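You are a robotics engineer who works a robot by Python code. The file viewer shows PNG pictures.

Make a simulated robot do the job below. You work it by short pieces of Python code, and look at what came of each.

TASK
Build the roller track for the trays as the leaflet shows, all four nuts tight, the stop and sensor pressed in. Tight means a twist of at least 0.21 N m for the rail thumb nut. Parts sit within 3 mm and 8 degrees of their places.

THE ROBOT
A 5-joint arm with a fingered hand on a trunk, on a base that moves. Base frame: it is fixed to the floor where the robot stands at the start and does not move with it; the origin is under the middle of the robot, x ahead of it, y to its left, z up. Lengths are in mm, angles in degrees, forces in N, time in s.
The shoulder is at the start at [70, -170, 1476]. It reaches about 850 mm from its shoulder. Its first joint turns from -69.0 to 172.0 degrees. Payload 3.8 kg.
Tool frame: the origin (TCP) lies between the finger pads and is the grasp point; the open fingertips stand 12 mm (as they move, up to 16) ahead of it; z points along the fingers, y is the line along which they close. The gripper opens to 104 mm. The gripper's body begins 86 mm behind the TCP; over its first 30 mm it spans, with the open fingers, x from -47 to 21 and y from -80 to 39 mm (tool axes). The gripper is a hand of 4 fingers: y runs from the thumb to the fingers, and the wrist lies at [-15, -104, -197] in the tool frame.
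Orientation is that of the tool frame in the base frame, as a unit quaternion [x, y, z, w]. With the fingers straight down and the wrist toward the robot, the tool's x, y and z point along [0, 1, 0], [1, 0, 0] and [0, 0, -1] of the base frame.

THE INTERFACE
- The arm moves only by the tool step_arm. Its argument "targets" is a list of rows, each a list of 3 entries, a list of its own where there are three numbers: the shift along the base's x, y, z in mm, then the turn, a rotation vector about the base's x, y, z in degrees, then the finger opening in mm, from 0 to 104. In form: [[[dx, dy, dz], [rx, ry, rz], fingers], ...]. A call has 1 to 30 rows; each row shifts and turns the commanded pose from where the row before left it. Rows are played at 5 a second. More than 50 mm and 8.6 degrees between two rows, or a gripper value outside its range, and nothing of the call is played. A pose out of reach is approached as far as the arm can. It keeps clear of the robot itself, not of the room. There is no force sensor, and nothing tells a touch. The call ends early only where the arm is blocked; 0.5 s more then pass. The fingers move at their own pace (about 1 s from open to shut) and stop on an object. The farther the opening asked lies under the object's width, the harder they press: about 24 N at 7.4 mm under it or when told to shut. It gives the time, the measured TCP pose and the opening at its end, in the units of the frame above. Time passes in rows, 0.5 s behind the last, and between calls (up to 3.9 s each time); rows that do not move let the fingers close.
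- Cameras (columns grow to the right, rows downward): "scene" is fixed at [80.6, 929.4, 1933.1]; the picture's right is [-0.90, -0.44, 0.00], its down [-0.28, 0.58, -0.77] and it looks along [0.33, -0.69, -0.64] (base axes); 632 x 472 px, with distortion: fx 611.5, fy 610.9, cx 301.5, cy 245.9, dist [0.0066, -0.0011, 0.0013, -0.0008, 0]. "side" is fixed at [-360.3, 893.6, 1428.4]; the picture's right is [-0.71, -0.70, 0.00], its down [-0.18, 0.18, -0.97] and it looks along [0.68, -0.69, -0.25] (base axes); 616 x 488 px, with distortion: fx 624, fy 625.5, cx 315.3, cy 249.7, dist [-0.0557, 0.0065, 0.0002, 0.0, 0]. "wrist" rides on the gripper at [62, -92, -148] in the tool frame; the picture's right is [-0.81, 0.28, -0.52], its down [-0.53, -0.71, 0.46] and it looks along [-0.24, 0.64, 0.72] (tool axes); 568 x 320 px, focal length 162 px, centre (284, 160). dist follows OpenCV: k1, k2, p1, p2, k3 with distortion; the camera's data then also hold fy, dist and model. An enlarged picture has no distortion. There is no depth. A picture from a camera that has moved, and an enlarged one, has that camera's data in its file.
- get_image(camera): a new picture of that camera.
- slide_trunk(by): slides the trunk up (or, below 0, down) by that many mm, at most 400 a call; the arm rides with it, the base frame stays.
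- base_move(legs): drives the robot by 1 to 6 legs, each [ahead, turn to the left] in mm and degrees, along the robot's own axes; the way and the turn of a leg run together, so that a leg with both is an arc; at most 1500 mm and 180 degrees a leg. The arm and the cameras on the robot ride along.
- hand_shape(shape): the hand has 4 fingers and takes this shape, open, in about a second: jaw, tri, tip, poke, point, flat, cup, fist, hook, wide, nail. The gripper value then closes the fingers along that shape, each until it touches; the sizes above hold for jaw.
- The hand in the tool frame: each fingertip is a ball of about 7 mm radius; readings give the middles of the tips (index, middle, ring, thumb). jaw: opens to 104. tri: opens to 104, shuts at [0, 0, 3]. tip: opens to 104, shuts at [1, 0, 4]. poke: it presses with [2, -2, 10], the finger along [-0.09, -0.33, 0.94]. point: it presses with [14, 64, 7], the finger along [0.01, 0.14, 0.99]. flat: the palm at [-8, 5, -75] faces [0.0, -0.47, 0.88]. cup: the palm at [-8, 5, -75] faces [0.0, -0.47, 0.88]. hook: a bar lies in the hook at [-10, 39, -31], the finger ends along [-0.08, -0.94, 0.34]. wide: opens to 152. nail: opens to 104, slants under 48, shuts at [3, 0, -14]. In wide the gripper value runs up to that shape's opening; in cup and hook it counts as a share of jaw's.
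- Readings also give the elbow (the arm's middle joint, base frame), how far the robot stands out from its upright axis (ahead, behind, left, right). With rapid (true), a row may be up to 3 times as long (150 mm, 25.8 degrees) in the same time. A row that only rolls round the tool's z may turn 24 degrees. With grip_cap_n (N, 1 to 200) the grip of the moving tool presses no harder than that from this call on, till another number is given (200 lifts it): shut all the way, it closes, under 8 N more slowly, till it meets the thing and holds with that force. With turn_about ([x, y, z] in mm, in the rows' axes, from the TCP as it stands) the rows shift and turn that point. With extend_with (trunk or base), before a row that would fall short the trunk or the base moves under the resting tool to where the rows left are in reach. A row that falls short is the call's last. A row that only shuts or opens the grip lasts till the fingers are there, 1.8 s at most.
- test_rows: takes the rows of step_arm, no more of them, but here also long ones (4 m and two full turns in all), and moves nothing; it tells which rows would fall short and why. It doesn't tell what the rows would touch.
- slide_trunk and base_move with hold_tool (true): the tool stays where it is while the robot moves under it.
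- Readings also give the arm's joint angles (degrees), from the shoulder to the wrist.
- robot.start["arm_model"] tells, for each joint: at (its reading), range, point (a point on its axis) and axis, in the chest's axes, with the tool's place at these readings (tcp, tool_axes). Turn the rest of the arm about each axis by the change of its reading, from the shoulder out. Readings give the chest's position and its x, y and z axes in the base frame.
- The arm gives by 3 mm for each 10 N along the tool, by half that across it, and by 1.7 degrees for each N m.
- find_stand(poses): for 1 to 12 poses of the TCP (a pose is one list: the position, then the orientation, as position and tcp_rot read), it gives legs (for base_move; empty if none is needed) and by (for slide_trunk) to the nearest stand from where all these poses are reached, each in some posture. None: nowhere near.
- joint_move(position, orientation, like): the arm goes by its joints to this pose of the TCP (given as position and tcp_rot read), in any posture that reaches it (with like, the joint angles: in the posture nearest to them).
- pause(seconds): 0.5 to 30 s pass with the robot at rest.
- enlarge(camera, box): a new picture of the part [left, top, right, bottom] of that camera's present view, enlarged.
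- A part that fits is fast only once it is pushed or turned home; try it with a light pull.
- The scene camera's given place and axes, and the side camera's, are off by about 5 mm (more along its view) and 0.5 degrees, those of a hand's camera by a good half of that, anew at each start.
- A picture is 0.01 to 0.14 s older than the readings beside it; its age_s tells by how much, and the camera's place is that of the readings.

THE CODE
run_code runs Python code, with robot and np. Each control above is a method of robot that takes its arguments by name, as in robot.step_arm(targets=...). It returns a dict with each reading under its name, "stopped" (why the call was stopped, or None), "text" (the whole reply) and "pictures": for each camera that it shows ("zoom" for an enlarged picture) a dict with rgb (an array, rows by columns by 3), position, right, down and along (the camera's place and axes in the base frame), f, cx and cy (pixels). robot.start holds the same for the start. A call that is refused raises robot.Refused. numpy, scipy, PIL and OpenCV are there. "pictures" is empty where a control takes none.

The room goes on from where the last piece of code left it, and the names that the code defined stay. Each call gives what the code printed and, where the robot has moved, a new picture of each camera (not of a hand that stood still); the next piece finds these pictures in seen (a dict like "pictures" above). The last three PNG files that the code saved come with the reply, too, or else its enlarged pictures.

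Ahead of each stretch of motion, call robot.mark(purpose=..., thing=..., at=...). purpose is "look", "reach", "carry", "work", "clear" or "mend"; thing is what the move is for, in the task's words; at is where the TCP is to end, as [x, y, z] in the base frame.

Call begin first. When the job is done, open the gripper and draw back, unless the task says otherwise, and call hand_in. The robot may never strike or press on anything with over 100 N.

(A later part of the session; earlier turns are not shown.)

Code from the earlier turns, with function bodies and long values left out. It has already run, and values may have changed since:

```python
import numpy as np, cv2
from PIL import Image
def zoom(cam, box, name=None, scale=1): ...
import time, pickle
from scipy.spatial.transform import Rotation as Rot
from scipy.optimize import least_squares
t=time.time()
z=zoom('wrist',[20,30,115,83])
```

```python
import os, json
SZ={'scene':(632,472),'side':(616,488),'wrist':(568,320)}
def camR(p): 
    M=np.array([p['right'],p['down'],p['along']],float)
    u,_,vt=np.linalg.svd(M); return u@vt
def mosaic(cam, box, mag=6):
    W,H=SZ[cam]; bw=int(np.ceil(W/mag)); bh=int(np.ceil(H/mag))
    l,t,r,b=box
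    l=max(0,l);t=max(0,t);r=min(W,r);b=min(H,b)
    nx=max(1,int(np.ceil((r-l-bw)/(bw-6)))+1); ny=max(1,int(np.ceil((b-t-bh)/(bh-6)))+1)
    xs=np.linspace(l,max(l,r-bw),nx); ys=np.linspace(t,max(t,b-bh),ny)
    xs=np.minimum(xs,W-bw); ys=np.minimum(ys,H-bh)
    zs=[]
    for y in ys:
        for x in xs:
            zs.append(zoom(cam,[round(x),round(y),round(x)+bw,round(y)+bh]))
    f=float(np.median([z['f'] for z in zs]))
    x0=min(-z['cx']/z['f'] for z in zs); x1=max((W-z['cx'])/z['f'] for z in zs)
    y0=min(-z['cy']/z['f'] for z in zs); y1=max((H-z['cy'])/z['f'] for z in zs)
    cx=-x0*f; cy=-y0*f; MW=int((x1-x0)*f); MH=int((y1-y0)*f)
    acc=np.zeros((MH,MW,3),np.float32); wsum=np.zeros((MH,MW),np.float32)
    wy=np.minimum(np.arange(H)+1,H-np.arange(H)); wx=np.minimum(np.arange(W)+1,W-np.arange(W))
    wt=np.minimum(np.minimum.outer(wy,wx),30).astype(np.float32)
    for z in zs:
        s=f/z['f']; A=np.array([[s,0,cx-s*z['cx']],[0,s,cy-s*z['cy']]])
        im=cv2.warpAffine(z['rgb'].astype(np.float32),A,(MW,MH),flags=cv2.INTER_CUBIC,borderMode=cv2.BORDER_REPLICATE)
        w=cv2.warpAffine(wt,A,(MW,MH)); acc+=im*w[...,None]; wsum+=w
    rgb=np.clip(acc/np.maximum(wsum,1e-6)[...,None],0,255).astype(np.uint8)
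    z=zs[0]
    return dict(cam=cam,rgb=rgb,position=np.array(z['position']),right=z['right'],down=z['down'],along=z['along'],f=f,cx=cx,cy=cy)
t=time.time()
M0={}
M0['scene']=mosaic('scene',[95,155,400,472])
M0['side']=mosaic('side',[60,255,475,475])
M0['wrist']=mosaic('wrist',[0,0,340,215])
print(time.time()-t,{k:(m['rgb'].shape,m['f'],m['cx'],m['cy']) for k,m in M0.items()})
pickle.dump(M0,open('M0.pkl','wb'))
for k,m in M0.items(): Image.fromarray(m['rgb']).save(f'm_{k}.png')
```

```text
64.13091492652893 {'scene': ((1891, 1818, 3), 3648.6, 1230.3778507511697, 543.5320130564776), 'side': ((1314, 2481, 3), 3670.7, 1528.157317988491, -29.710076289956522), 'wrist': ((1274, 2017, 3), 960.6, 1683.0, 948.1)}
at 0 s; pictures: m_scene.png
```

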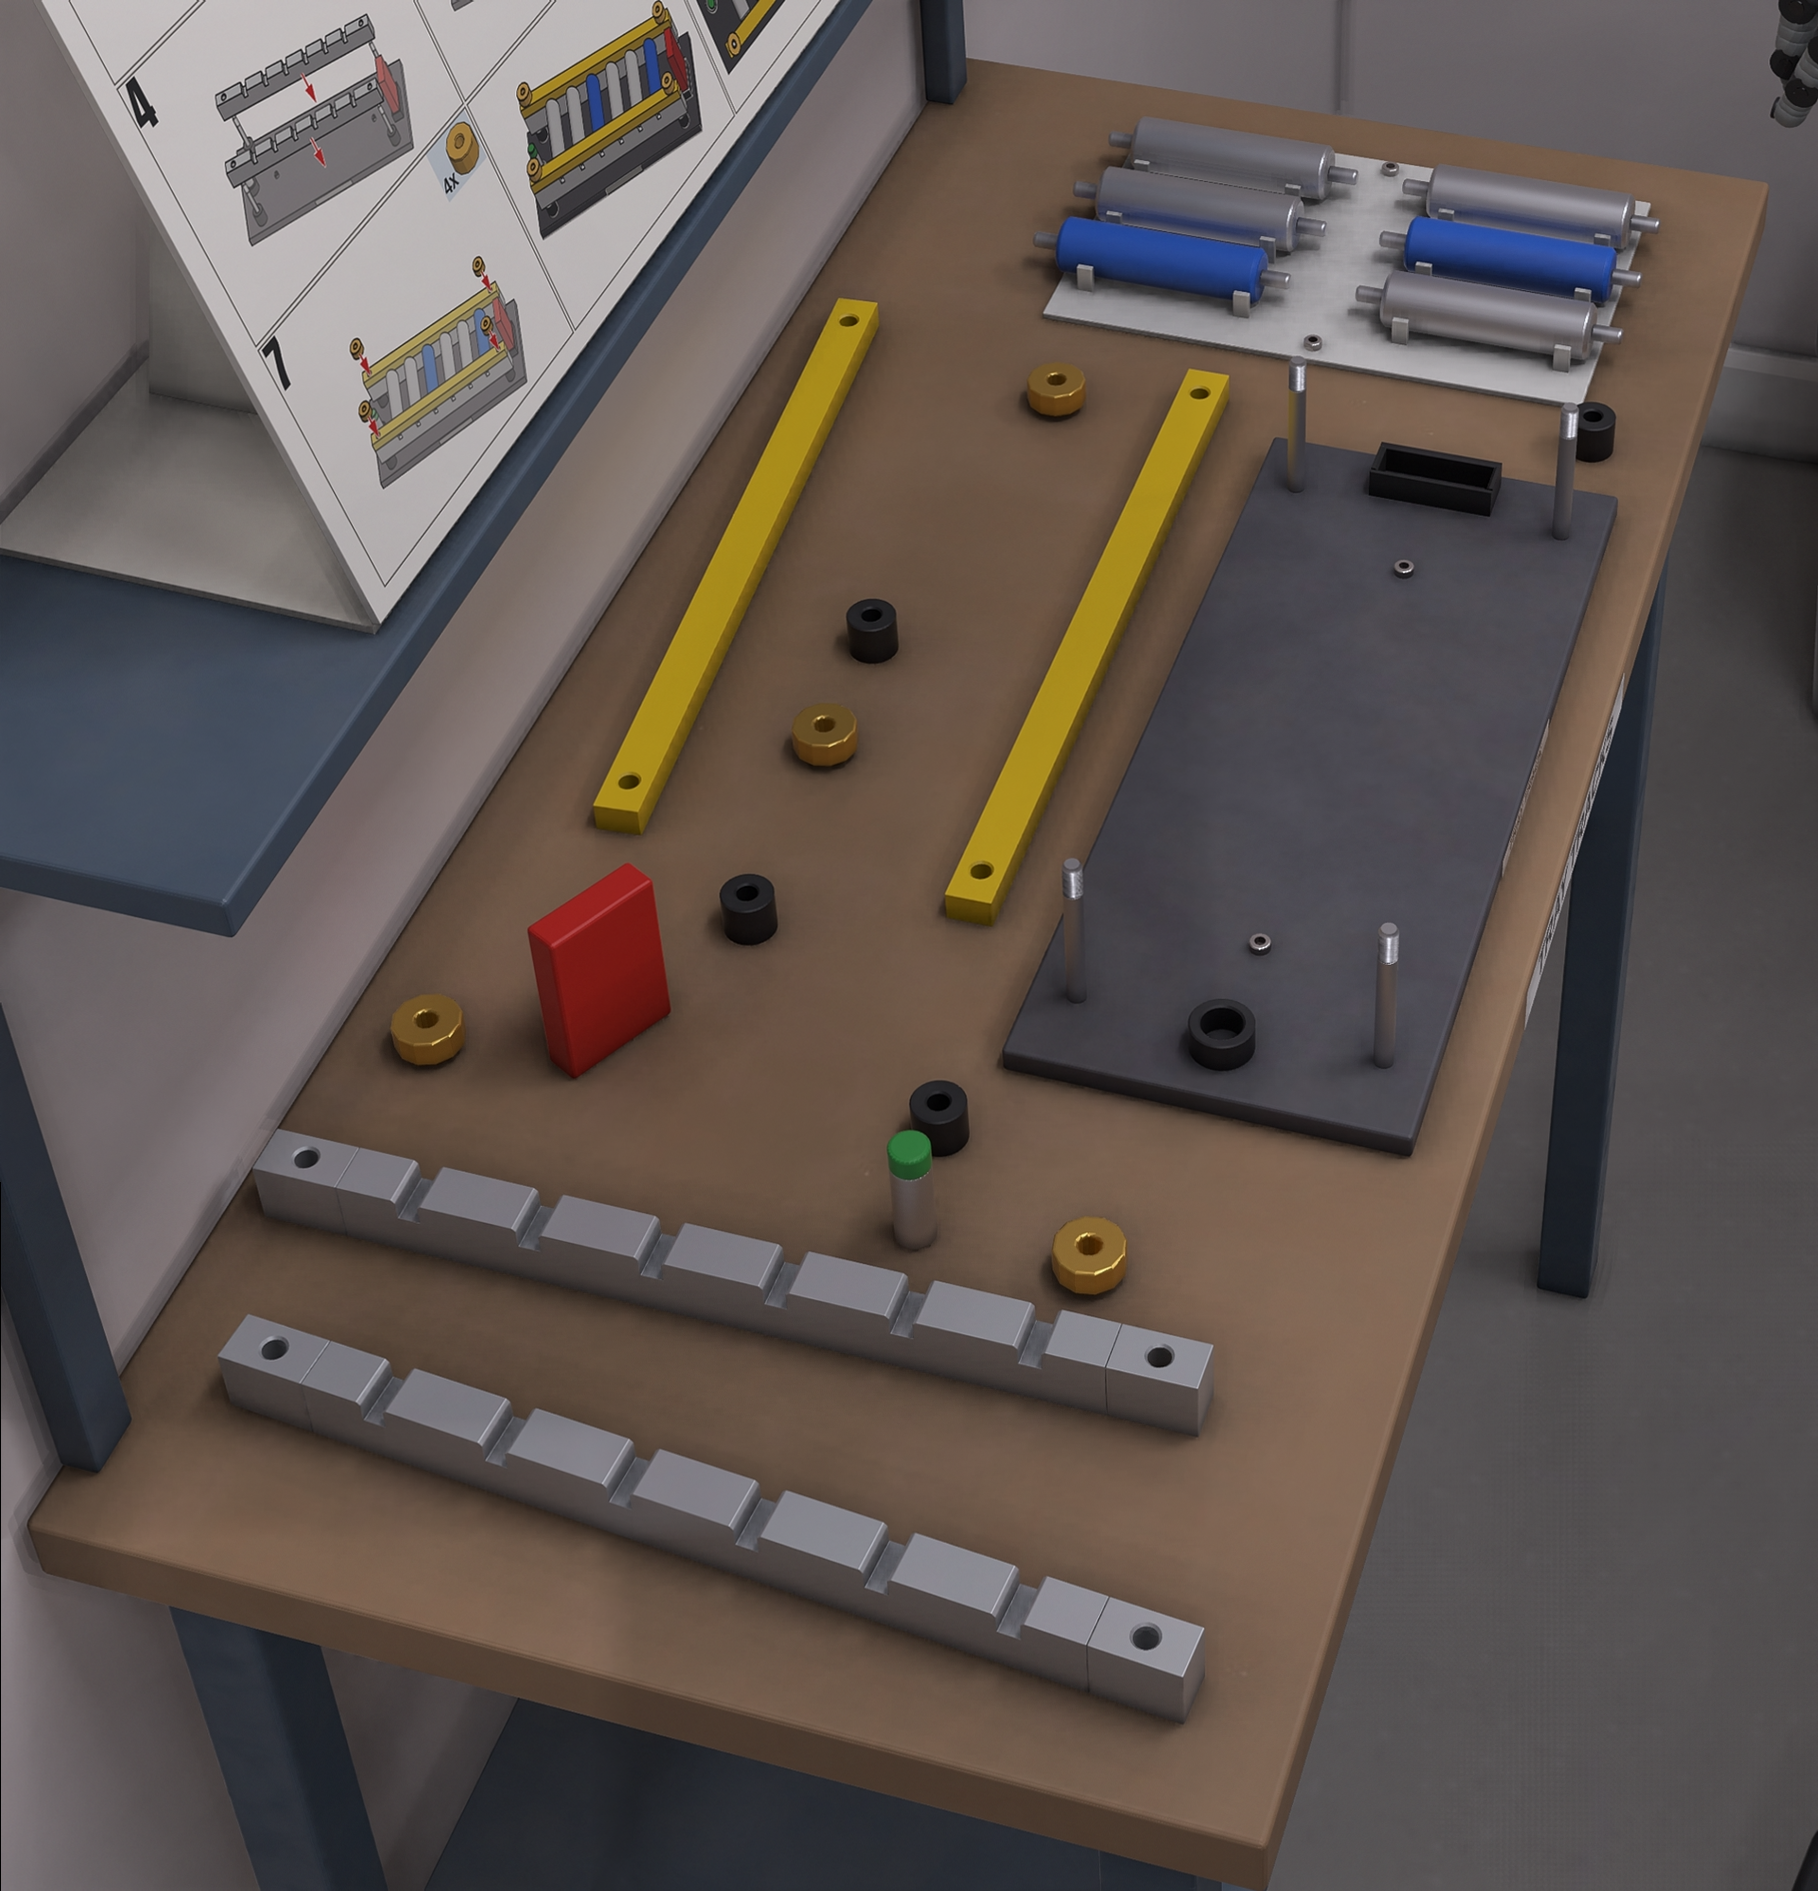

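View /workdir/runs/start0/m_side.png

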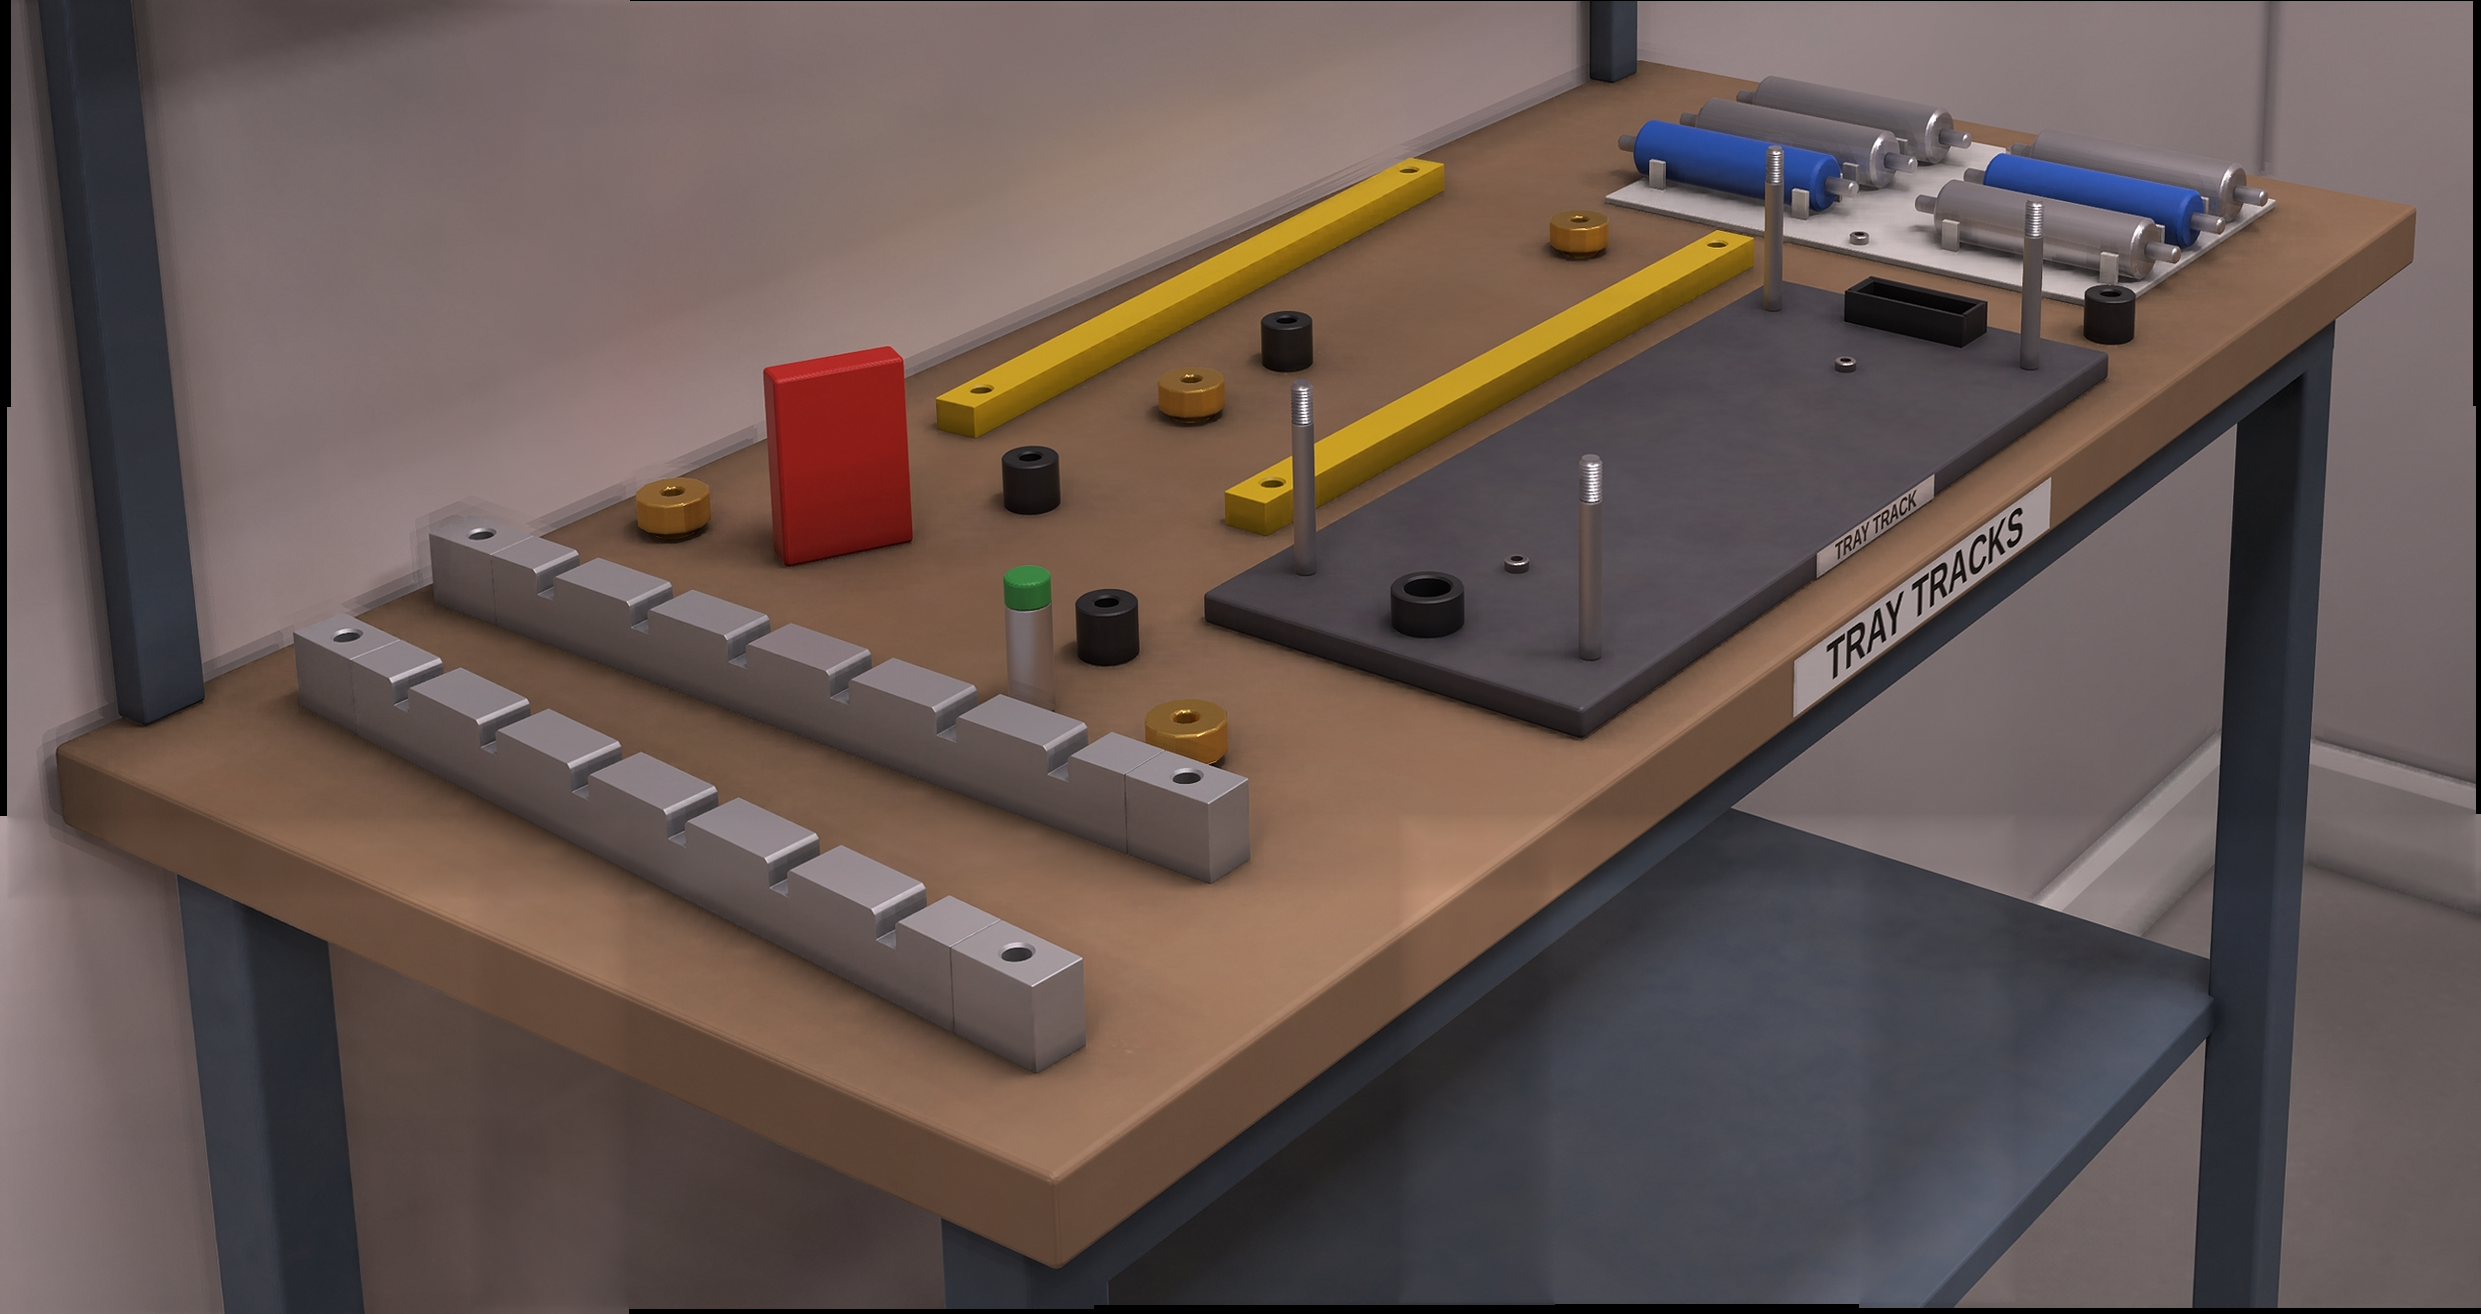

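View /workdir/runs/start0/m_wrist.png

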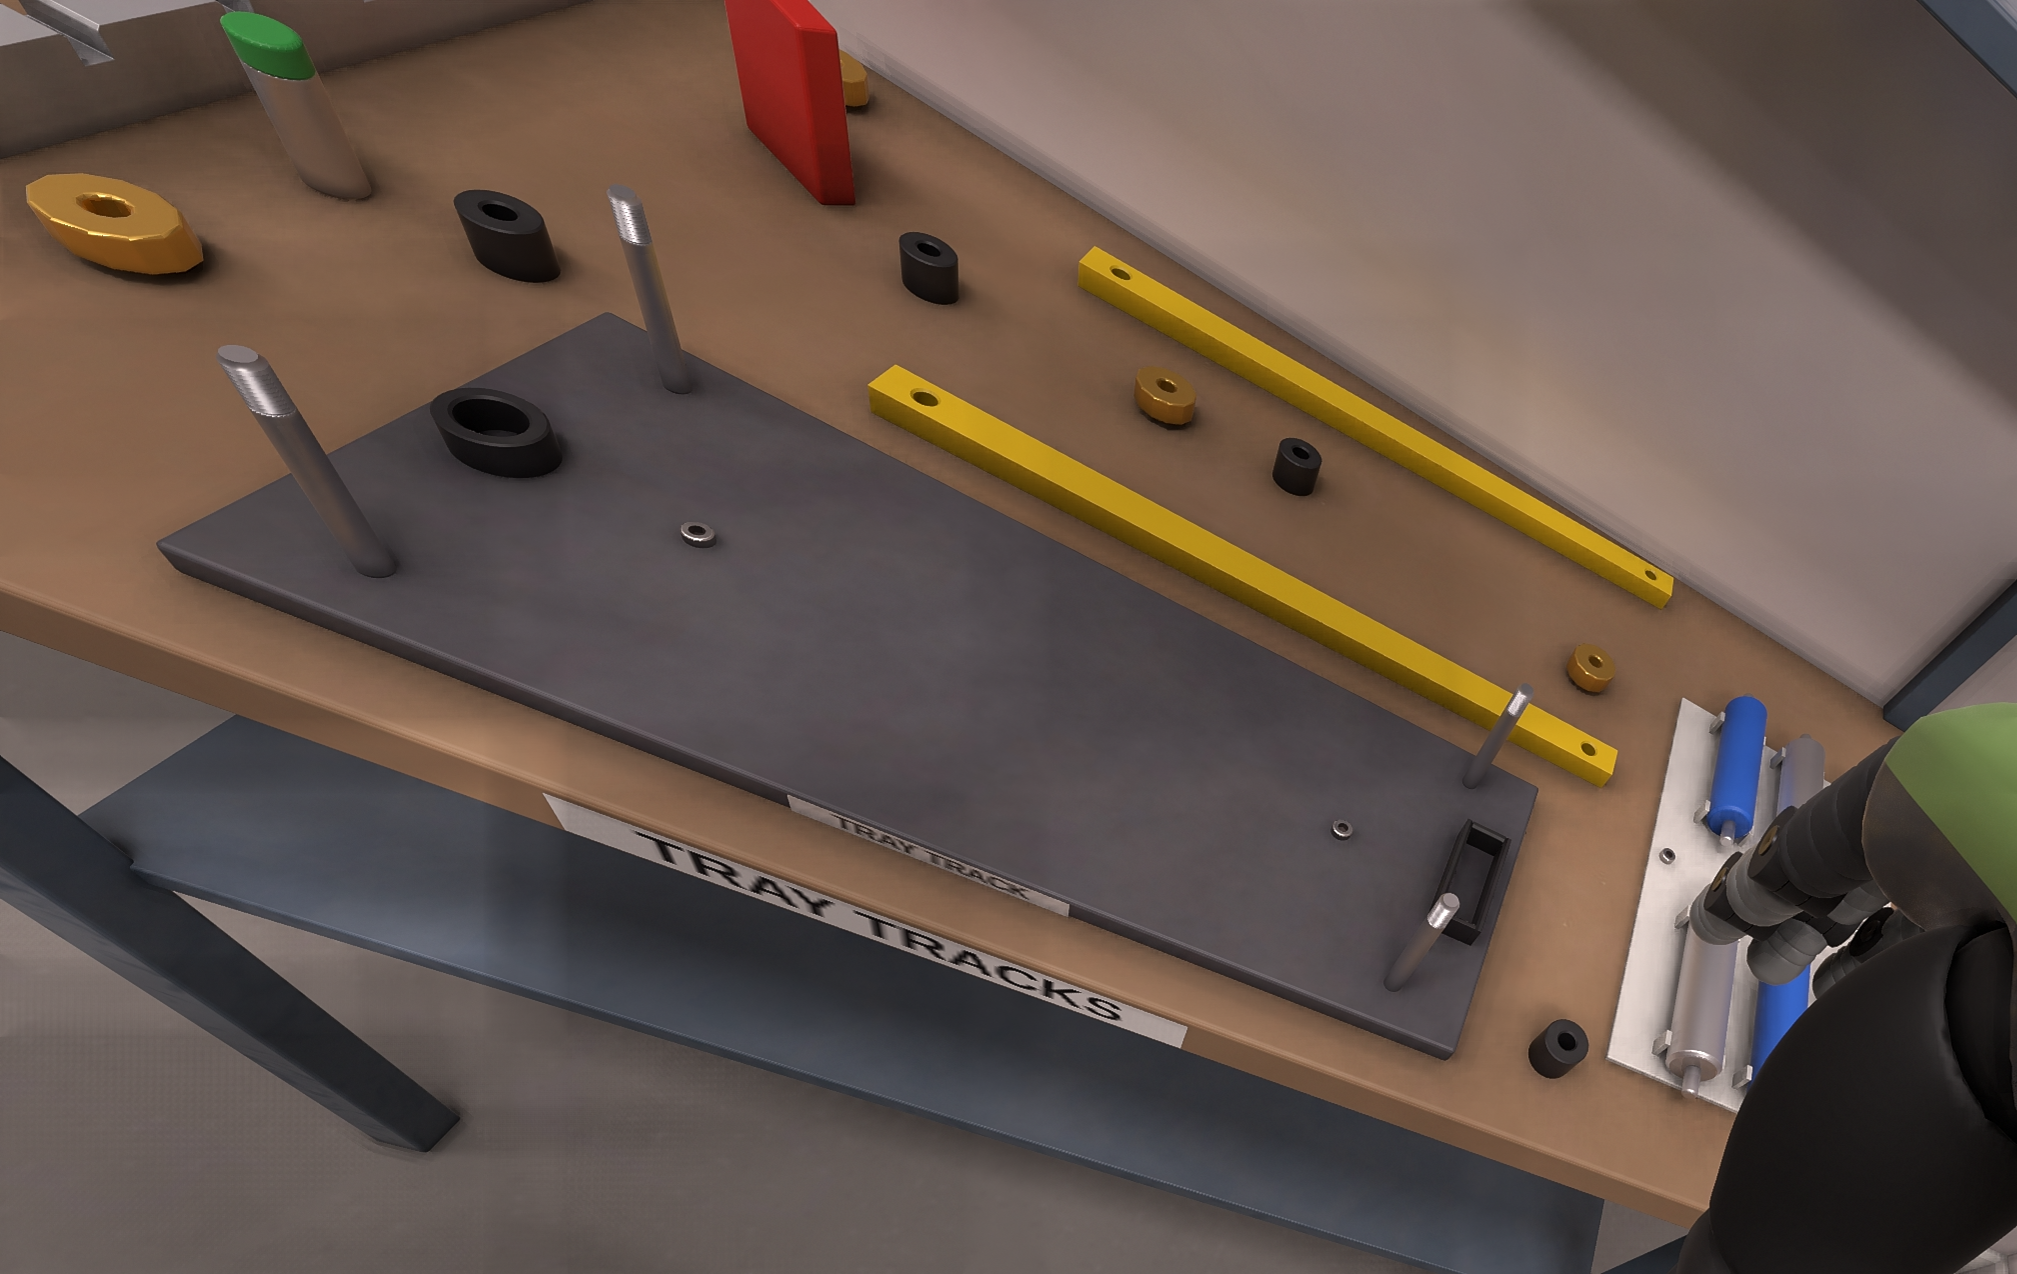

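```python
OBS0={
'FL':[(1072,864),(1301,386),(621,192)],
'NL':[(1388,929),(1591,459),(238,354)],
'FR':[(1297,361),(1775,149),(1525,690)],
'NR':[(1570,408),(2035,203),(1450,902)],
'scL':[(1260,941),(1516,559),(697,531)],
'scR':[(1404,566),(1845,361),(1343,828)],
'sock':[(1221,1021),(1427,586),(489,414)],
'YAL':[(982,870),(1273,483),(925,398)],
'YAR':[(1200,393),(1717,244),(1589,749)],
'YBL':[(629,781),(981,389),(1120,273)],
'YBR':[(849,320),(1409,170),(1651,575)],
'S1':[(938,1101),(1107,601),(499,210)],
'S2':[(747,893),(1030,457),(927,249)],
'S3':[(871,615),(1286,320),(1300,453)],
'S4':[(1594,417),(2110,294),(1566,1042)],
'N1':[(1089,1245),(1186,717),(104,205)],
'N2':[(426,1019),(672,491),None],
'N3':[(824,724),(1191,379),(1166,386)],
'N4':[(1056,380),(1578,220),(1595,661)],
'R1F':[(306,1157),(482,534),None],
'R1N':[(1159,1356),(1186,777),None],
'R2F':[(273,1348),(347,635),None],
'R2N':[(1145,1636),(1017,952),None],
'sens':[(909,1146),(1027,575),(261,31)],
'trs':[(1313,341),(1859,236),(1668,855)],
}
cams=['scene','side','wrist']
def tri(obs):
    A=np.zeros((3,3));b=np.zeros(3)
    for (C,d) in obs:
        d=d/np.linalg.norm(d); P=np.eye(3)-np.outer(d,d); A+=P; b+=P@C
    return np.linalg.solve(A,b)
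def ray0(m,uv): return np.array(m['position']), camR(m).T@np.array([(uv[0]-m['cx'])/m['f'],(uv[1]-m['cy'])/m['f'],1])
names=list(OBS0)
X0=np.array([tri([ray0(M0[c],uv) for c,uv in zip(cams,OBS0[n]) if uv]) for n in names])
groups=[['FL','NL','FR','NR'],['scL','scR'],['YAL','YAR','YBL','YBR'],['S1','S2','S3','S4'],['N1','N2','N3','N4'],['R1F','R1N','R2F','R2N']]
def res(x):
    r=[];X=x[18:].reshape(-1,3)
    for i,c in enumerate(cams):
        m=M0[c]; C=m['position']+x[6*i:6*i+3]; R=Rot.from_rotvec(np.radians(x[6*i+3:6*i+6])).as_matrix()@camR(m)
        for n,P in zip(names,X):
            uv=OBS0[n][i]
            if uv:
                q=R@(P-C); r+=[(m['f']*q[0]/q[2]+m['cx']-uv[0])/0.7,(m['f']*q[1]/q[2]+m['cy']-uv[1])/0.7]
        s=(5,0.4) if i<2 else (2,0.2)
        r+=list(x[6*i:6*i+3]/s[0])+list(x[6*i+3:6*i+6]/s[1])
    for g in groups:
        zz=np.array([X[names.index(n),2] for n in g]); r+=list((zz-zz.mean())/0.1)
    return np.array(r)
s=least_squares(res,np.r_[np.zeros(18),X0.ravel()])
print(s.cost, len(s.fun)); print(s.x[:18].reshape(3,6).round(2))
X=s.x[18:].reshape(-1,3); P0=dict(zip(names,X))
for n in names: print(n,P0[n].round(1),X0[names.index(n)].round(1))
for a,b in [('FL','FR'),('NL','NR'),('FL','NL'),('FR','NR'),('YAL','YAR'),('YBL','YBR'),('R1F','R1N'),('R2F','R2N')]: print(a,b,np.linalg.norm(P0[a]-P0[b]).round(2))
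cal0=s.x[:18].reshape(3,6)
```

```text
19.51580266929165 180
[[-0.94  3.41 -2.91 -0.01 -0.03  0.01]
 [ 2.44 -0.86  1.3   0.35 -0.02 -0.12]
 [-0.24 -0.41  0.26  0.17  0.13  0.14]]
FL [564.1  70.  943.7] [564.8  67.9 948. ]
NL [441.9  48.1 943.8] [442.8  45.7 948.1]
FR [ 621.2 -255.9  943.7] [ 619.9 -255.5  950.3]
NR [ 498.6 -277.7  943.7] [ 497.8 -277.1  950.1]
scL [510.9  14.3 874.5] [511.5  12.4 879.4]
scR [ 552.4 -222.6  874.5] [ 551.6 -222.6  881.3]
sock [501.4  68.8 885.2] [502.2  66.6 889.6]
YAL [630.7  26.2 872.8] [631.   24.5 877.7]
YAR [ 691.5 -298.9  872.8] [ 689.9 -298.   880.1]
YBL [789.1  44.9 872.9] [789.   43.5 878.2]
YBR [ 870.9 -276.1  872.8] [ 869.2 -275.5  880. ]
S1 [583.  146.9 878.8] [583.8 144.7 883.1]
S2 [706.4  84.1 878.8] [706.8  82.4 883.5]
S3 [747.4 -85.5 878.8] [747.  -86.5 884.4]
S4 [ 514.  -355.8  878.8] [ 512.2 -353.4  887.3]
N1 [501.  180.4 874.7] [502.1 177.9 878.5]
N2 [785.3 194.3 874.7] [784.5 193.7 881.1]
N3 [732.2 -19.2 874.7] [732.  -20.5 880.2]
N4 [ 756.6 -275.5  874.7] [ 755.2 -275.   881.7]
R1F [776.7 279.1 886.6] [776.7 277.8 891.9]
R1N [451.1 222.4 886.6] [452.3 219.9 890.4]
R2F [733.9 355.4 886.7] [734.3 353.6 891.2]
R2N [404.4 325.3 886.7] [405.9 322.4 889.6]
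sens [567.8 192.5 908.2] [568.7 190.2 912.2]
trs [ 663.9 -367.3  866.4] [ 661.8 -365.4  874.3]
FL FR 330.84
NL NR 330.73
FL NL 124.16
FR NR 124.46
YAL YAR 330.68
YBL YBR 331.25
R1F R1N 330.58
R2F R2N 330.8
at 0 s; pictures: none, as the robot has not moved
```

```python
AM=robot.start['arm_model']
def Rz(a): return Rot.from_euler('z',a,degrees=True).as_matrix()
RD=np.array([[0,1,0],[1,0,0],[0,0,-1]],float).T   # columns: tool axes
def Rtool(yaw,lean=(0,0,0)): return Rot.from_rotvec(np.radians(lean)).as_matrix()@Rz(yaw)@RD
st=robot.start
p_now=np.array(st['position']); R_now=Rot.from_quat(st['tcp_rot']).as_matrix()
def test(p,R,g=40):
    rv=np.degrees(Rot.from_matrix(R@R_now.T).as_rotvec())
    return robot.test_rows(targets=[[list(map(float,np.array(p)-p_now)),list(map(float,rv)),g]])
for p,yaw in [((568,192,900),0),((568,192,900),45),((568,192,900),90),((568,192,900),-45),((501,69,920),10),((564,-280,920),10),((564,-280,920),100),((564,-280,920),-80),((785,194,870),10),((500,-100,1092),0)]:
    r=test(p,Rtool(yaw)); print(p,yaw,r['text'],'\n')
```

```text
(568, 192, 900) 0 would fall short: row 1 (row 1: the arm can't take that pose from this posture; short by 589.0 mm and 0.0 degrees; no clear posture reaches the last pose from here; with extend_with the robot looks for a place from which the rows are in reach)
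fingertips at the last pose, as now bent (base frame): [[625.0, 198.0, 898.0], [626.0, 181.0, 897.0], [626.0, 164.0, 901.0], [508.0, 192.0, 899.0]] 

(568, 192, 900) 45 would fall short: row 1 (row 1: the arm can't take that pose from this posture; short by 589.0 mm and 45.0 degrees; no clear posture reaches the last pose from here; with extend_with the robot looks for a place from which the rows are in reach)
fingertips at the last pose, as now bent (base frame): [[604.0, 237.0, 898.0], [617.0, 226.0, 897.0], [629.0, 214.0, 901.0], [526.0, 150.0, 899.0]] 

(568, 192, 900) 90 would fall short: row 1 (row 1: the arm can't take that pose from this posture; short by 589.0 mm and 90.0 degrees; no clear posture reaches the last pose from here; with extend_with the robot looks for a place from which the rows are in reach)
fingertips at the last pose, as now bent (base frame): [[561.0, 250.0, 898.0], [578.0, 251.0, 897.0], [595.0, 251.0, 901.0], [567.0, 133.0, 899.0]] 

(568, 192, 900) -45 would fall short: row 1 (row 1: the arm can't take that pose from this posture; short by 590.0 mm and 45.0 degrees; no clear posture reaches the last pose from here; with extend_with the robot looks for a place from which the rows are in reach)
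fingertips at the last pose, as now bent (base frame): [[613.0, 155.0, 898.0], [601.0, 143.0, 897.0], [589.0, 131.0, 901.0], [526.0, 234.0, 899.0]] 

(501, 69, 920) 10 would fall short: row 1 (row 1: the arm can't take that pose from this posture; short by 453.0 mm and 10.0 degrees; no clear posture reaches the last pose from here; with extend_with the robot looks for a place from which the rows are in reach)
fingertips at the last pose, as now bent (base frame): [[556.0, 85.0, 918.0], [560.0, 68.0, 917.0], [563.0, 52.0, 921.0], [442.0, 59.0, 919.0]] 

(564, -280, 920) 10 would fall short: row 1 (row 1: the arm can't take that pose from this posture; short by 261.0 mm and 10.0 degrees; no clear posture reaches the last pose from here; with extend_with the robot looks for a place from which the rows are in reach)
fingertips at the last pose, as now bent (base frame): [[619.0, -264.0, 918.0], [623.0, -281.0, 917.0], [626.0, -297.0, 921.0], [505.0, -290.0, 919.0]] 

(564, -280, 920) 100 would fall short: row 1 (row 1: the arm can't take that pose from this posture; short by 261.0 mm and 100.0 degrees; no clear posture reaches the last pose from here; with extend_with the robot looks for a place from which the rows are in reach)
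fingertips at the last pose, as now bent (base frame): [[547.0, -224.0, 918.0], [564.0, -220.0, 917.0], [581.0, -217.0, 921.0], [574.0, -338.0, 919.0]] 

(564, -280, 920) -80 would fall short: row 1 (row 1: the arm can't take that pose from this posture; short by 262.0 mm and 80.0 degrees; no clear posture reaches the last pose from here; it does with the tool turned by [25.0, -17.0, 0.0] degrees about the base axes; with extend_with the robot looks for a place from which the rows are in reach)
fingertips at the last pose, as now bent (base frame): [[579.0, -336.0, 918.0], [563.0, -340.0, 917.0], [546.0, -343.0, 921.0], [553.0, -222.0, 919.0]] 

(785, 194, 870) 10 would fall short: row 1 (row 1: the arm can't take that pose from this posture; short by 702.0 mm and 10.0 degrees; no clear posture reaches the last pose from here; with extend_with the robot looks for a place from which the rows are in reach)
fingertips at the last pose, as now bent (base frame): [[840.0, 210.0, 868.0], [844.0, 193.0, 867.0], [847.0, 177.0, 871.0], [726.0, 184.0, 869.0]] 

(500, -100, 1092) 0 would fall short: row 1 (row 1: the arm can't take that pose from this posture; short by 263.0 mm and 0.0 degrees; no clear posture reaches the last pose from here; with extend_with the robot looks for a place from which the rows are in reach)
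fingertips at the last pose, as now bent (base frame): [[557.0, -94.0, 1090.0], [558.0, -111.0, 1089.0], [558.0, -128.0, 1093.0], [440.0, -100.0, 1091.0]]
at 0 s; pictures: scene, wrist, side
```

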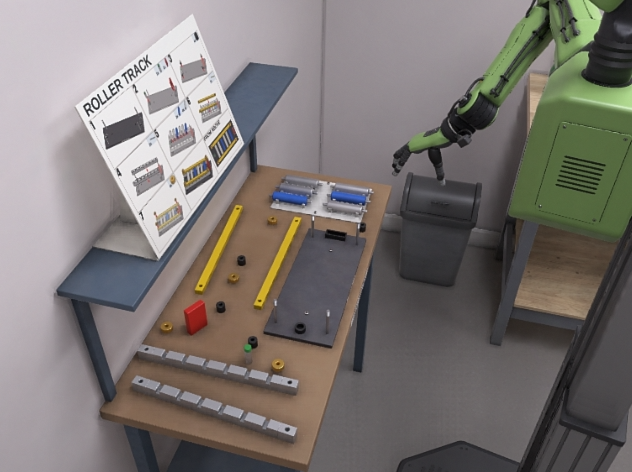

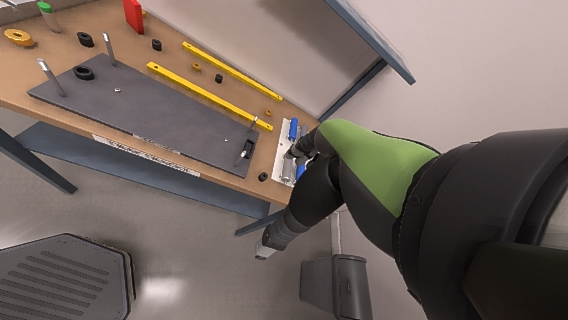

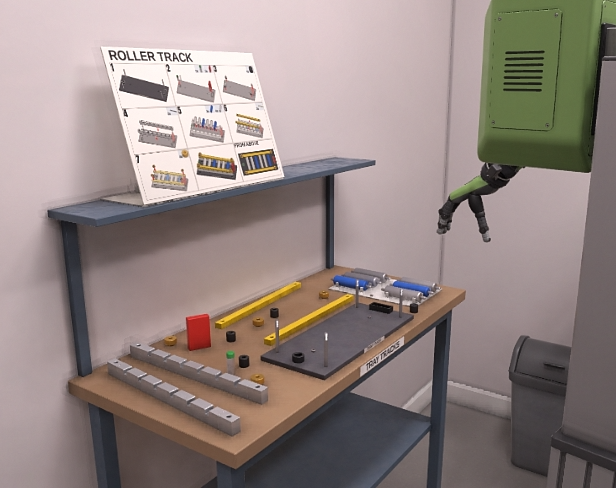

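```python
JI=[0,1,3,5,6]
q_at=np.array(AM['at'])[JI]; J_pt=np.array(AM['point'])[JI]; J_ax=np.array(AM['axis'])[JI]; J_ax/=np.linalg.norm(J_ax,axis=1)[:,None]
J_rng=np.array(AM['range'])[JI]
tcp_at=np.array(AM['tcp']); Rt_at=np.array(AM['tool_axes']).T
u_,_,vt_=np.linalg.svd(Rt_at); Rt_at=u_@vt_
def rod(a,t):
    K=np.array([[0,-a[2],a[1]],[a[2],0,-a[0]],[-a[1],a[0],0]]); return np.eye(3)+np.sin(t)*K+(1-np.cos(t))*K@K
def fk(q,full=False):
    R=np.eye(3); t=np.zeros(3); pts=[];axs=[]
    for i in range(5):
        pts.append(R@J_pt[i]+t); axs.append(R@J_ax[i])
        Ri=rod(J_ax[i],np.radians(q[i]-q_at[i])); ti=J_pt[i]-Ri@J_pt[i]
        t=R@ti+t; R=R@Ri
    if full: return R@tcp_at+t,R@Rt_at,np.array(pts),np.array(axs)
    return R@tcp_at+t,R@Rt_at
p,R,pts,axs=fk(np.zeros(5),True); print(p.round(1),R.round(3),pts.round(1),axs.round(3),sep='\n')
p,R,pts,axs=fk(q_at,True)
J=np.array([np.r_[np.cross(a,p-c)*np.pi/180,a] for a,c in zip(axs,pts)]).T
print(J.round(2))
print('wrist pts in tool',[(R.T@(c-p)).round(1) for c in pts[3:]],(R.T@axs[4]).round(3))
for row in [[[40,0,0],[0,0,0]],[[-40,0,0],[0,0,0]],[[0,40,0],[0,0,0]],[[0,-40,0],[0,0,0]],[[0,0,-40],[0,0,0]],[[0,0,-150],[0,0,0]],[[0,0,40],[0,0,0]],[[0,0,0],[0,0,8]],[[0,0,0],[0,0,-8]],[[0,0,0],[0,0,30]],[[0,0,0],[0,0,-30]],[[0,0,0],[8,0,0]],[[0,0,0],[-8,0,0]],[[0,0,0],[0,8,0]],[[0,0,0],[0,-8,0]]]:
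    r=robot.test_rows(targets=[row+[100]]); print(row,r['text'].split('\n')[0])
print(r.keys())
```

```text
[  34.8 -154.6 -843.3]
[[-0.     0.799 -0.602]
 [ 1.    -0.    -0.   ]
 [-0.    -0.602 -0.799]]
[[ 7.000e+01 -1.000e+02  1.000e-01]
 [ 7.000e+01 -1.692e+02  1.000e-01]
 [ 9.960e+01 -1.693e+02 -3.394e+02]
 [ 7.000e+01 -1.694e+02 -6.230e+02]
 [ 7.000e+01 -1.694e+02 -6.779e+02]]
[[ 0. -1.  0.]
 [-1. -0. -0.]
 [ 0. -1.  0.]
 [ 0. -1.  0.]
 [ 0. -0. -1.]]
[[ 6.68  2.25 -3.54 -1.04  0.21]
 [ 0.    0.2   7.73  3.72  0.62]
 [ 5.28  1.69  1.28 -0.27  0.16]
 [ 0.   -0.6   0.77  0.77  0.6 ]
 [-1.    0.    0.26  0.26 -0.  ]
 [ 0.    0.8   0.58  0.58 -0.8 ]]
wrist pts in tool [array([ -14.9, -104.5, -197.2]), array([ -14.9,  -71.4, -153.3])] [0.    0.602 0.799]
[[40, 0, 0], [0, 0, 0]] would fall short: row 1 (row 1: the arm can't take that pose from this posture; short by 37.0 mm and 0.0 degrees; no clear posture reaches the last pose from here; it does with the tool turned by [-15.0, 0.0, 0.0] degrees about the base axes; with extend_with the robot looks for a place from which the rows are in reach)
[[-40, 0, 0], [0, 0, 0]] would fall short: row 1 (row 1: the arm can't take that pose from this posture; short by 37.0 mm and 0.0 degrees; no clear posture reaches the last pose from here; with extend_with the robot looks for a place from which the rows are in reach)
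[[0, 40, 0], [0, 0, 0]] would fall short: row 1 (row 1: the arm can't take that pose from this posture; short by 38.0 mm and 0.0 degrees; no clear posture reaches the last pose from here; with extend_with the robot looks for a place from which the rows are in reach)
[[0, -40, 0], [0, 0, 0]] would fall short: row 1 (row 1: the arm can't take that pose from this posture; short by 38.0 mm and 0.0 degrees; no clear posture reaches the last pose from here; it does with the tool turned by [-30.0, 0.0, 0.0] degrees about the base axes; with extend_with the robot looks for a place from which the rows are in reach)
[[0, 0, -40], [0, 0, 0]] would fall short: row 1 (row 1: the arm can't take that pose from this posture; short by 39.0 mm and 0.0 degrees; no clear posture reaches the last pose from here; with extend_with the robot looks for a place from which the rows are in reach)
[[0, 0, -150], [0, 0, 0]] would fall short: row 1 (row 1: the arm can't take that pose from this posture; short by 149.0 mm and 0.0 degrees; the last pose is in reach with the trunk moved by -150.0 mm; with extend_with the robot looks for a place from which the rows are in reach)
[[0, 0, 40], [0, 0, 0]] would fall short: row 1 (row 1: the arm can't take that pose from this posture; short by 40.0 mm and 0.0 degrees; no clear posture reaches the last pose from here; it does with the base -100.0 mm ahead and 0.0 to the left; it does with the tool turned by [-11.0, -11.0, 0.0] degrees about the base axes; with extend_with the robot looks for a place from which the rows are in reach)
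[[0, 0, 0], [0, 0, 8]] would fall short: row 1 (row 1: the arm can't take that pose from this posture; short by 2.0 mm and 4.0 degrees; no clear posture reaches the last pose from here; it does with the tool turned by [-9.0, -12.0, 0.0] degrees about the base axes; with extend_with the robot looks for a place from which the rows are in reach)
[[0, 0, 0], [0, 0, -8]] would fall short: row 1 (row 1: the arm can't take that pose from this posture; short by 2.0 mm and 4.0 degrees; no clear posture reaches the last pose from here; with extend_with the robot looks for a place from which the rows are in reach)
[[0, 0, 0], [0, 0, 30]] would fall short: row 1 (row 1: the arm can't take that pose from this posture; short by 2.0 mm and 26.0 degrees; no clear posture reaches the last pose from here; it does with the tool turned by [-13.0, -8.0, 0.0] degrees about the base axes; with extend_with the robot looks for a place from which the rows are in reach)
[[0, 0, 0], [0, 0, -30]] would fall short: row 1 (row 1: the arm can't take that pose from this posture; short by 2.0 mm and 26.0 degrees; no clear posture reaches the last pose from here; it does with the tool turned by [4.0, -14.0, 0.0] degrees about the base axes; with extend_with the robot looks for a place from which the rows are in reach)
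[[0, 0, 0], [8, 0, 0]] would fall short: row 1 (row 1: the arm can't take that pose from this posture; short by 1.0 mm and 7.0 degrees; no clear posture reaches the last pose from here; it does with the tool turned by [-11.0, -11.0, -1.0] degrees about the base axes; with extend_with the robot looks for a place from which the rows are in reach)
[[0, 0, 0], [-8, 0, 0]] would fall short: row 1 (row 1: the arm can't take that pose from this posture; short by 1.0 mm and 7.0 degrees; no clear posture reaches the last pose from here; it does with the tool turned by [-11.0, -11.0, 1.0] degrees about the base axes; with extend_with the robot looks for a place from which the rows are in reach)
[[0, 0, 0], [0, 8, 0]] would fall short: row 1 (row 1: the arm can't take that pose from this posture; short by 1.0 mm and 7.0 degrees; no clear posture reaches the last pose from here; it does with the base -100.0 mm ahead and 0.0 to the left; it does with the tool turned by [0.0, -15.0, 0.0] degrees about the base axes; with extend_with the robot looks for a place from which the rows are in reach)
[[0, 0, 0], [0, -8, 0]] would fall short: row 1 (row 1: the arm can't take that pose from this posture; short by 1.0 mm and 7.0 degrees; another posture of the arm reaches the last pose; with extend_with the robot looks for a place from which the rows are in reach)
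dict_keys(['stopped', 'text', 'would fall short', 'fingertips at the last pose, as now bent (base frame)', 'pictures'])
at 0 s; pictures: scene, wrist, side
```

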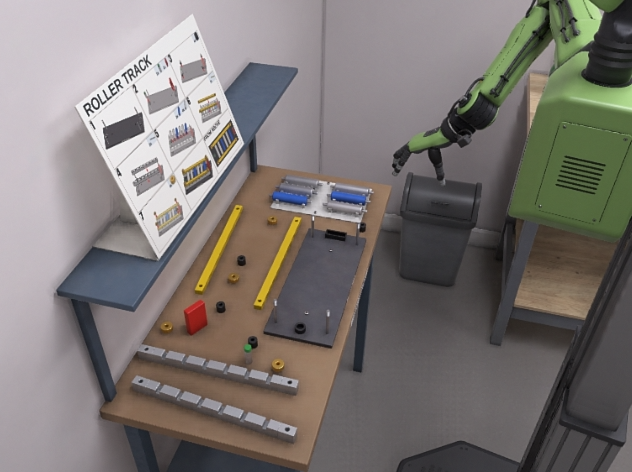

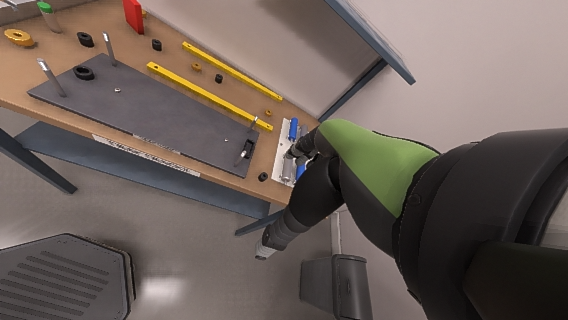

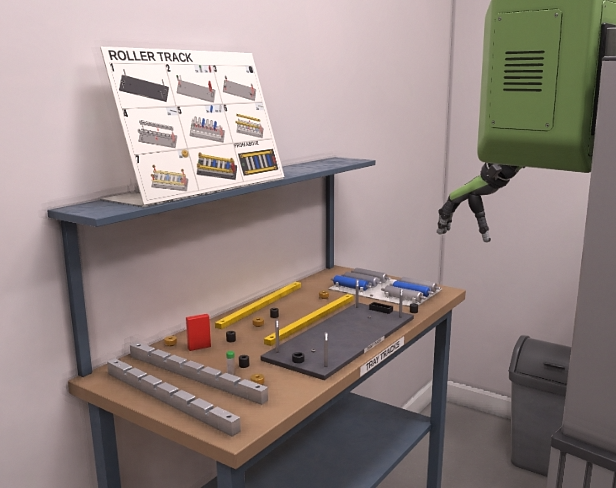

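```python
# closed-form model: pose -> joints and the one residual (roll axis out of the arm's plane)
S_=np.array([70,-169.3,0.1]); 
p0_,R0_,pts0_,axs0_=fk(np.zeros(5),True)
W_T=R0_.T@(np.array([70,-169.3,-623.0])-p0_); A7_T=R0_.T@np.array([0,0,-1.]); print(W_T,A7_T)
E0=np.array([29.6,-339.5]); F0=np.array([-29.6,-283.6])  # (forward, z) in arm plane
def rot2(v,a): # elbow flexion turns -z toward +x
    c,s=np.cos(a),np.sin(a); return np.array([c*v[0]-s*v[1], s*v[0]+c*v[1]])
L1=np.linalg.norm(E0);L2=np.linalg.norm(F0); off4=np.arctan2(E0[0],-E0[1])-np.arctan2(F0[0],-F0[1])
def ik(p,R,branch=0):
    """p,R in chest frame. returns q(5), residual in deg"""
    W=p+R@W_T-S_; d=np.linalg.norm(W); c=(d*d-L1*L1-L2*L2)/(2*L1*L2)
    if abs(c)>1: return None
    q4=np.arccos(c)+off4; w=E0+rot2(F0,q4); Lu=-w[1]; Lf=w[0]
    if abs(W[1])>abs(Lu): return None
    q2=np.arcsin(-W[1]/Lu)
    if branch: q2=np.pi-q2
    v=np.array([Lf,-Lu*np.cos(q2)])
    q1=np.arctan2(W[2],W[0])-np.arctan2(v[1],v[0]); q1=(q1+np.pi)%(2*np.pi)-np.pi
    Rs=rod(np.array([0,-1.,0]),q1)@rod(np.array([-1.,0,0]),q2)
    a=Rs.T@R@A7_T; resid=np.degrees(np.arcsin(a[1])); tot=np.arctan2(a[0],-a[2]); q6=(tot-q4+np.pi)%(2*np.pi)-np.pi
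    Rw=Rs@rod(np.array([0,-1.,0]),tot); Mx=Rw.T@R@R0_.T; q7=-np.arctan2(Mx[1,0]-Mx[0,1],Mx[0,0]+Mx[1,1])
    return np.degrees([q1,q2,q4,q6,q7]),resid
for q in [q_at,[20,-10,70,-40,30],[-10,50,100,-20,-70]]:
    p,R=fk(np.array(q,float)); print(q,ik(p,R,int(q[1]>90)))
import importlib
try:
    import matplotlib; print('mpl ok')
except Exception as e: print(e)
def inlim(q,m=2): return np.all(q>=J_rng[:,0]+m) and np.all(q<=J_rng[:,1]-m)
# tool-down manifold
img=np.full((1300,1300,3),255,np.uint8)
def px(x,y): return int(500-y*0.9),int(1000-x*1.0)
for x in range(-200,901,100): cv2.line(img,px(x,550),px(x,-900),(220,220,220)); cv2.putText(img,str(x),px(x,540),0,0.5,(0,0,0))
for y in range(-800,501,100): cv2.line(img,px(-250,y),px(950,y),(220,220,220)); cv2.putText(img,str(y),px(-260,y),0,0.5,(0,0,0))
zs=np.arange(-780,-100,20)
for x in range(0,851,60):
  for y in range(-840,400,60):
    for psi in range(-180,180,10):
        R=Rtool(psi+1)
        for br in (0,1):
            prev=None
            for z in zs[::2]:
                o=ik(np.array([x,y,z],float),R,br)
                if o is None or not inlim(o[0]): prev=None; continue
                if prev is not None and prev*o[1]<=0:
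                    t=(z+780)/680; col=(int(255*t),int(160*br),int(255*(1-t)))
                    cv2.line(img,px(x,y),px(x+26*np.cos(np.radians(psi)),y+26*np.sin(np.radians(psi))),col,1,cv2.LINE_AA); cv2.circle(img,px(x,y),2,(0,0,0),-1)
                prev=o[1]
Image.fromarray(img).save('a.png')
```

```text
[ -14.84255481 -104.48178518 -197.153197  ] [4.64050879e-04 6.01657621e-01 7.98753962e-01]
[-53.   104.9  129.44 -39.44 104.91] (array([-52.99521951, 104.89639537, 129.45767797, -39.43669765,
       104.89499746]), np.float64(0.011047886166107261))
[20, -10, 70, -40, 30] (array([ 20.00502007, -10.01576687,  69.98625436, -39.97952972,
        29.9766568 ]), np.float64(-0.001400972331914616))
[-10, 50, 100, -20, -70] (array([-10.00673348,  50.00694979,  99.99481204, -20.00684648,
       -70.00961683]), np.float64(-0.01247441445873681))
No module named 'matplotlib'
at 0 s; pictures: a.png
```

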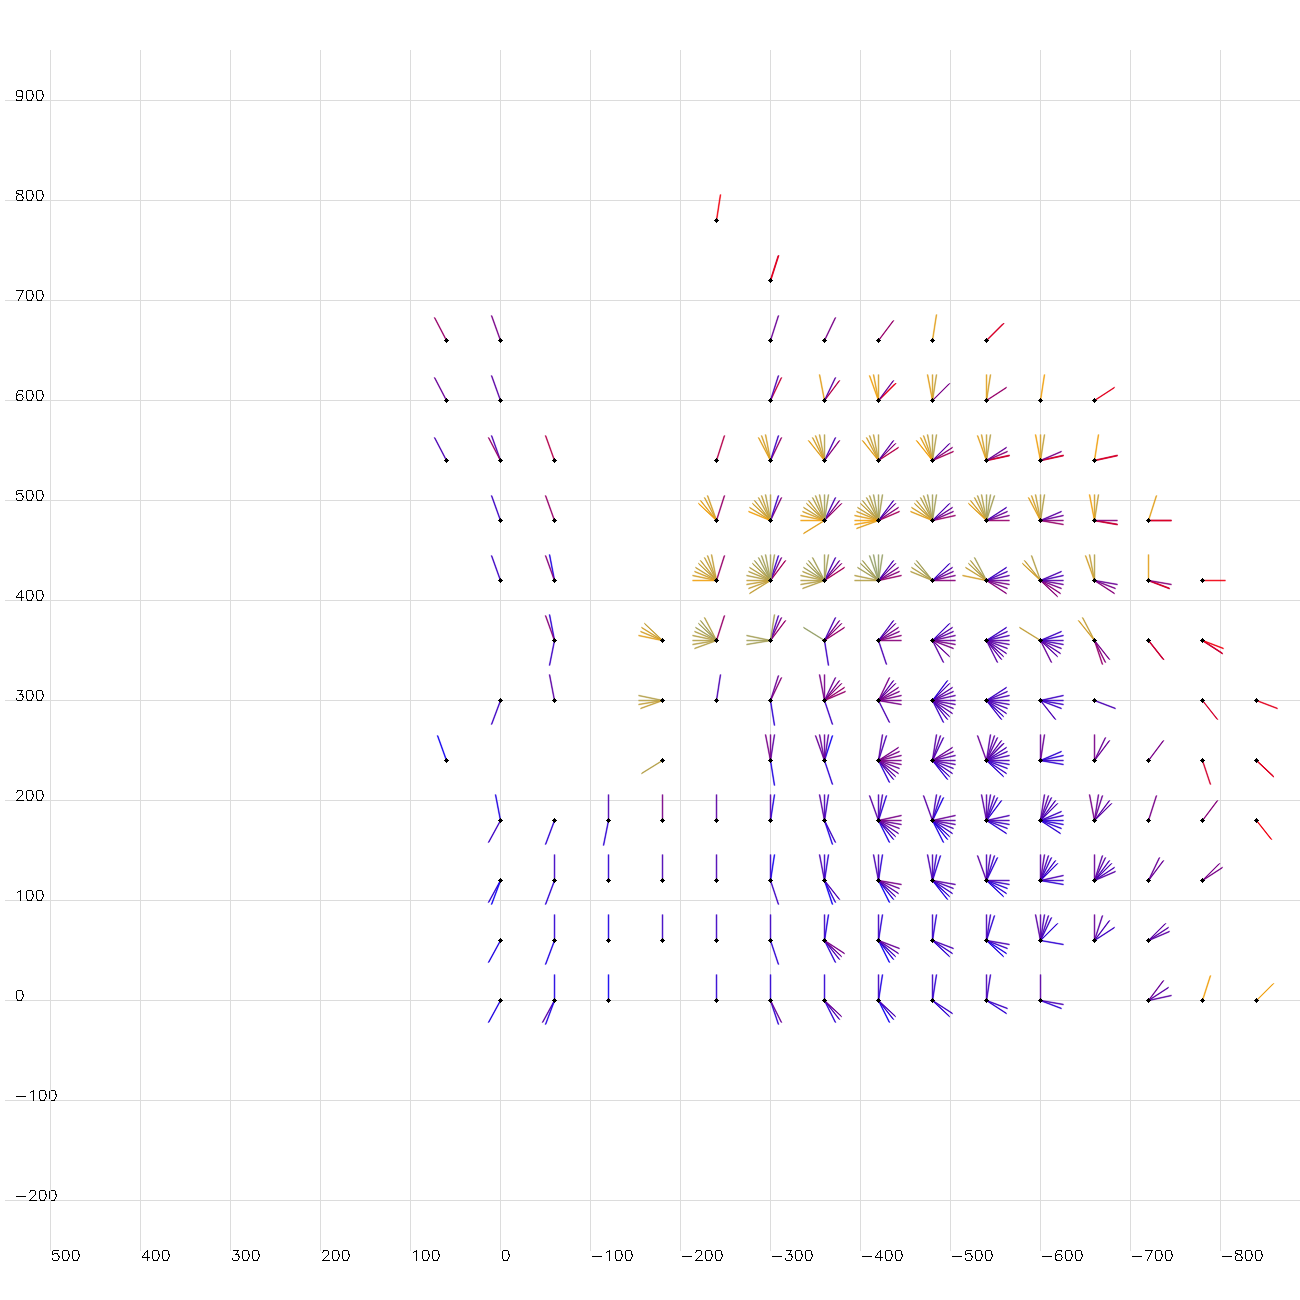

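```python
MF={}
MF['scene']=mosaic('scene',[0,0,632,472],mag=2.5)
MF['side']=mosaic('side',[0,0,616,488],mag=2.5)
MF['wrist']=mosaic('wrist',[0,0,568,320],mag=3)
print({k:(m['rgb'].shape,m['f'],m['cx'],m['cy']) for k,m in MF.items()})
for k,m in MF.items(): Image.fromarray(m['rgb']).save(f'f_{k}.png')
```

```text
{'scene': ((1178, 1577, 3), 1527.0, 751.8507628838976, 615.065307192971), 'side': ((1218, 1541, 3), 1525.9, 789.2621036605547, 623.511001522473), 'wrist': ((956, 1698, 3), 484.6, 849.0, 478.3)}
at 0 s; pictures: f_scene.png, f_side.png, f_wrist.png
```

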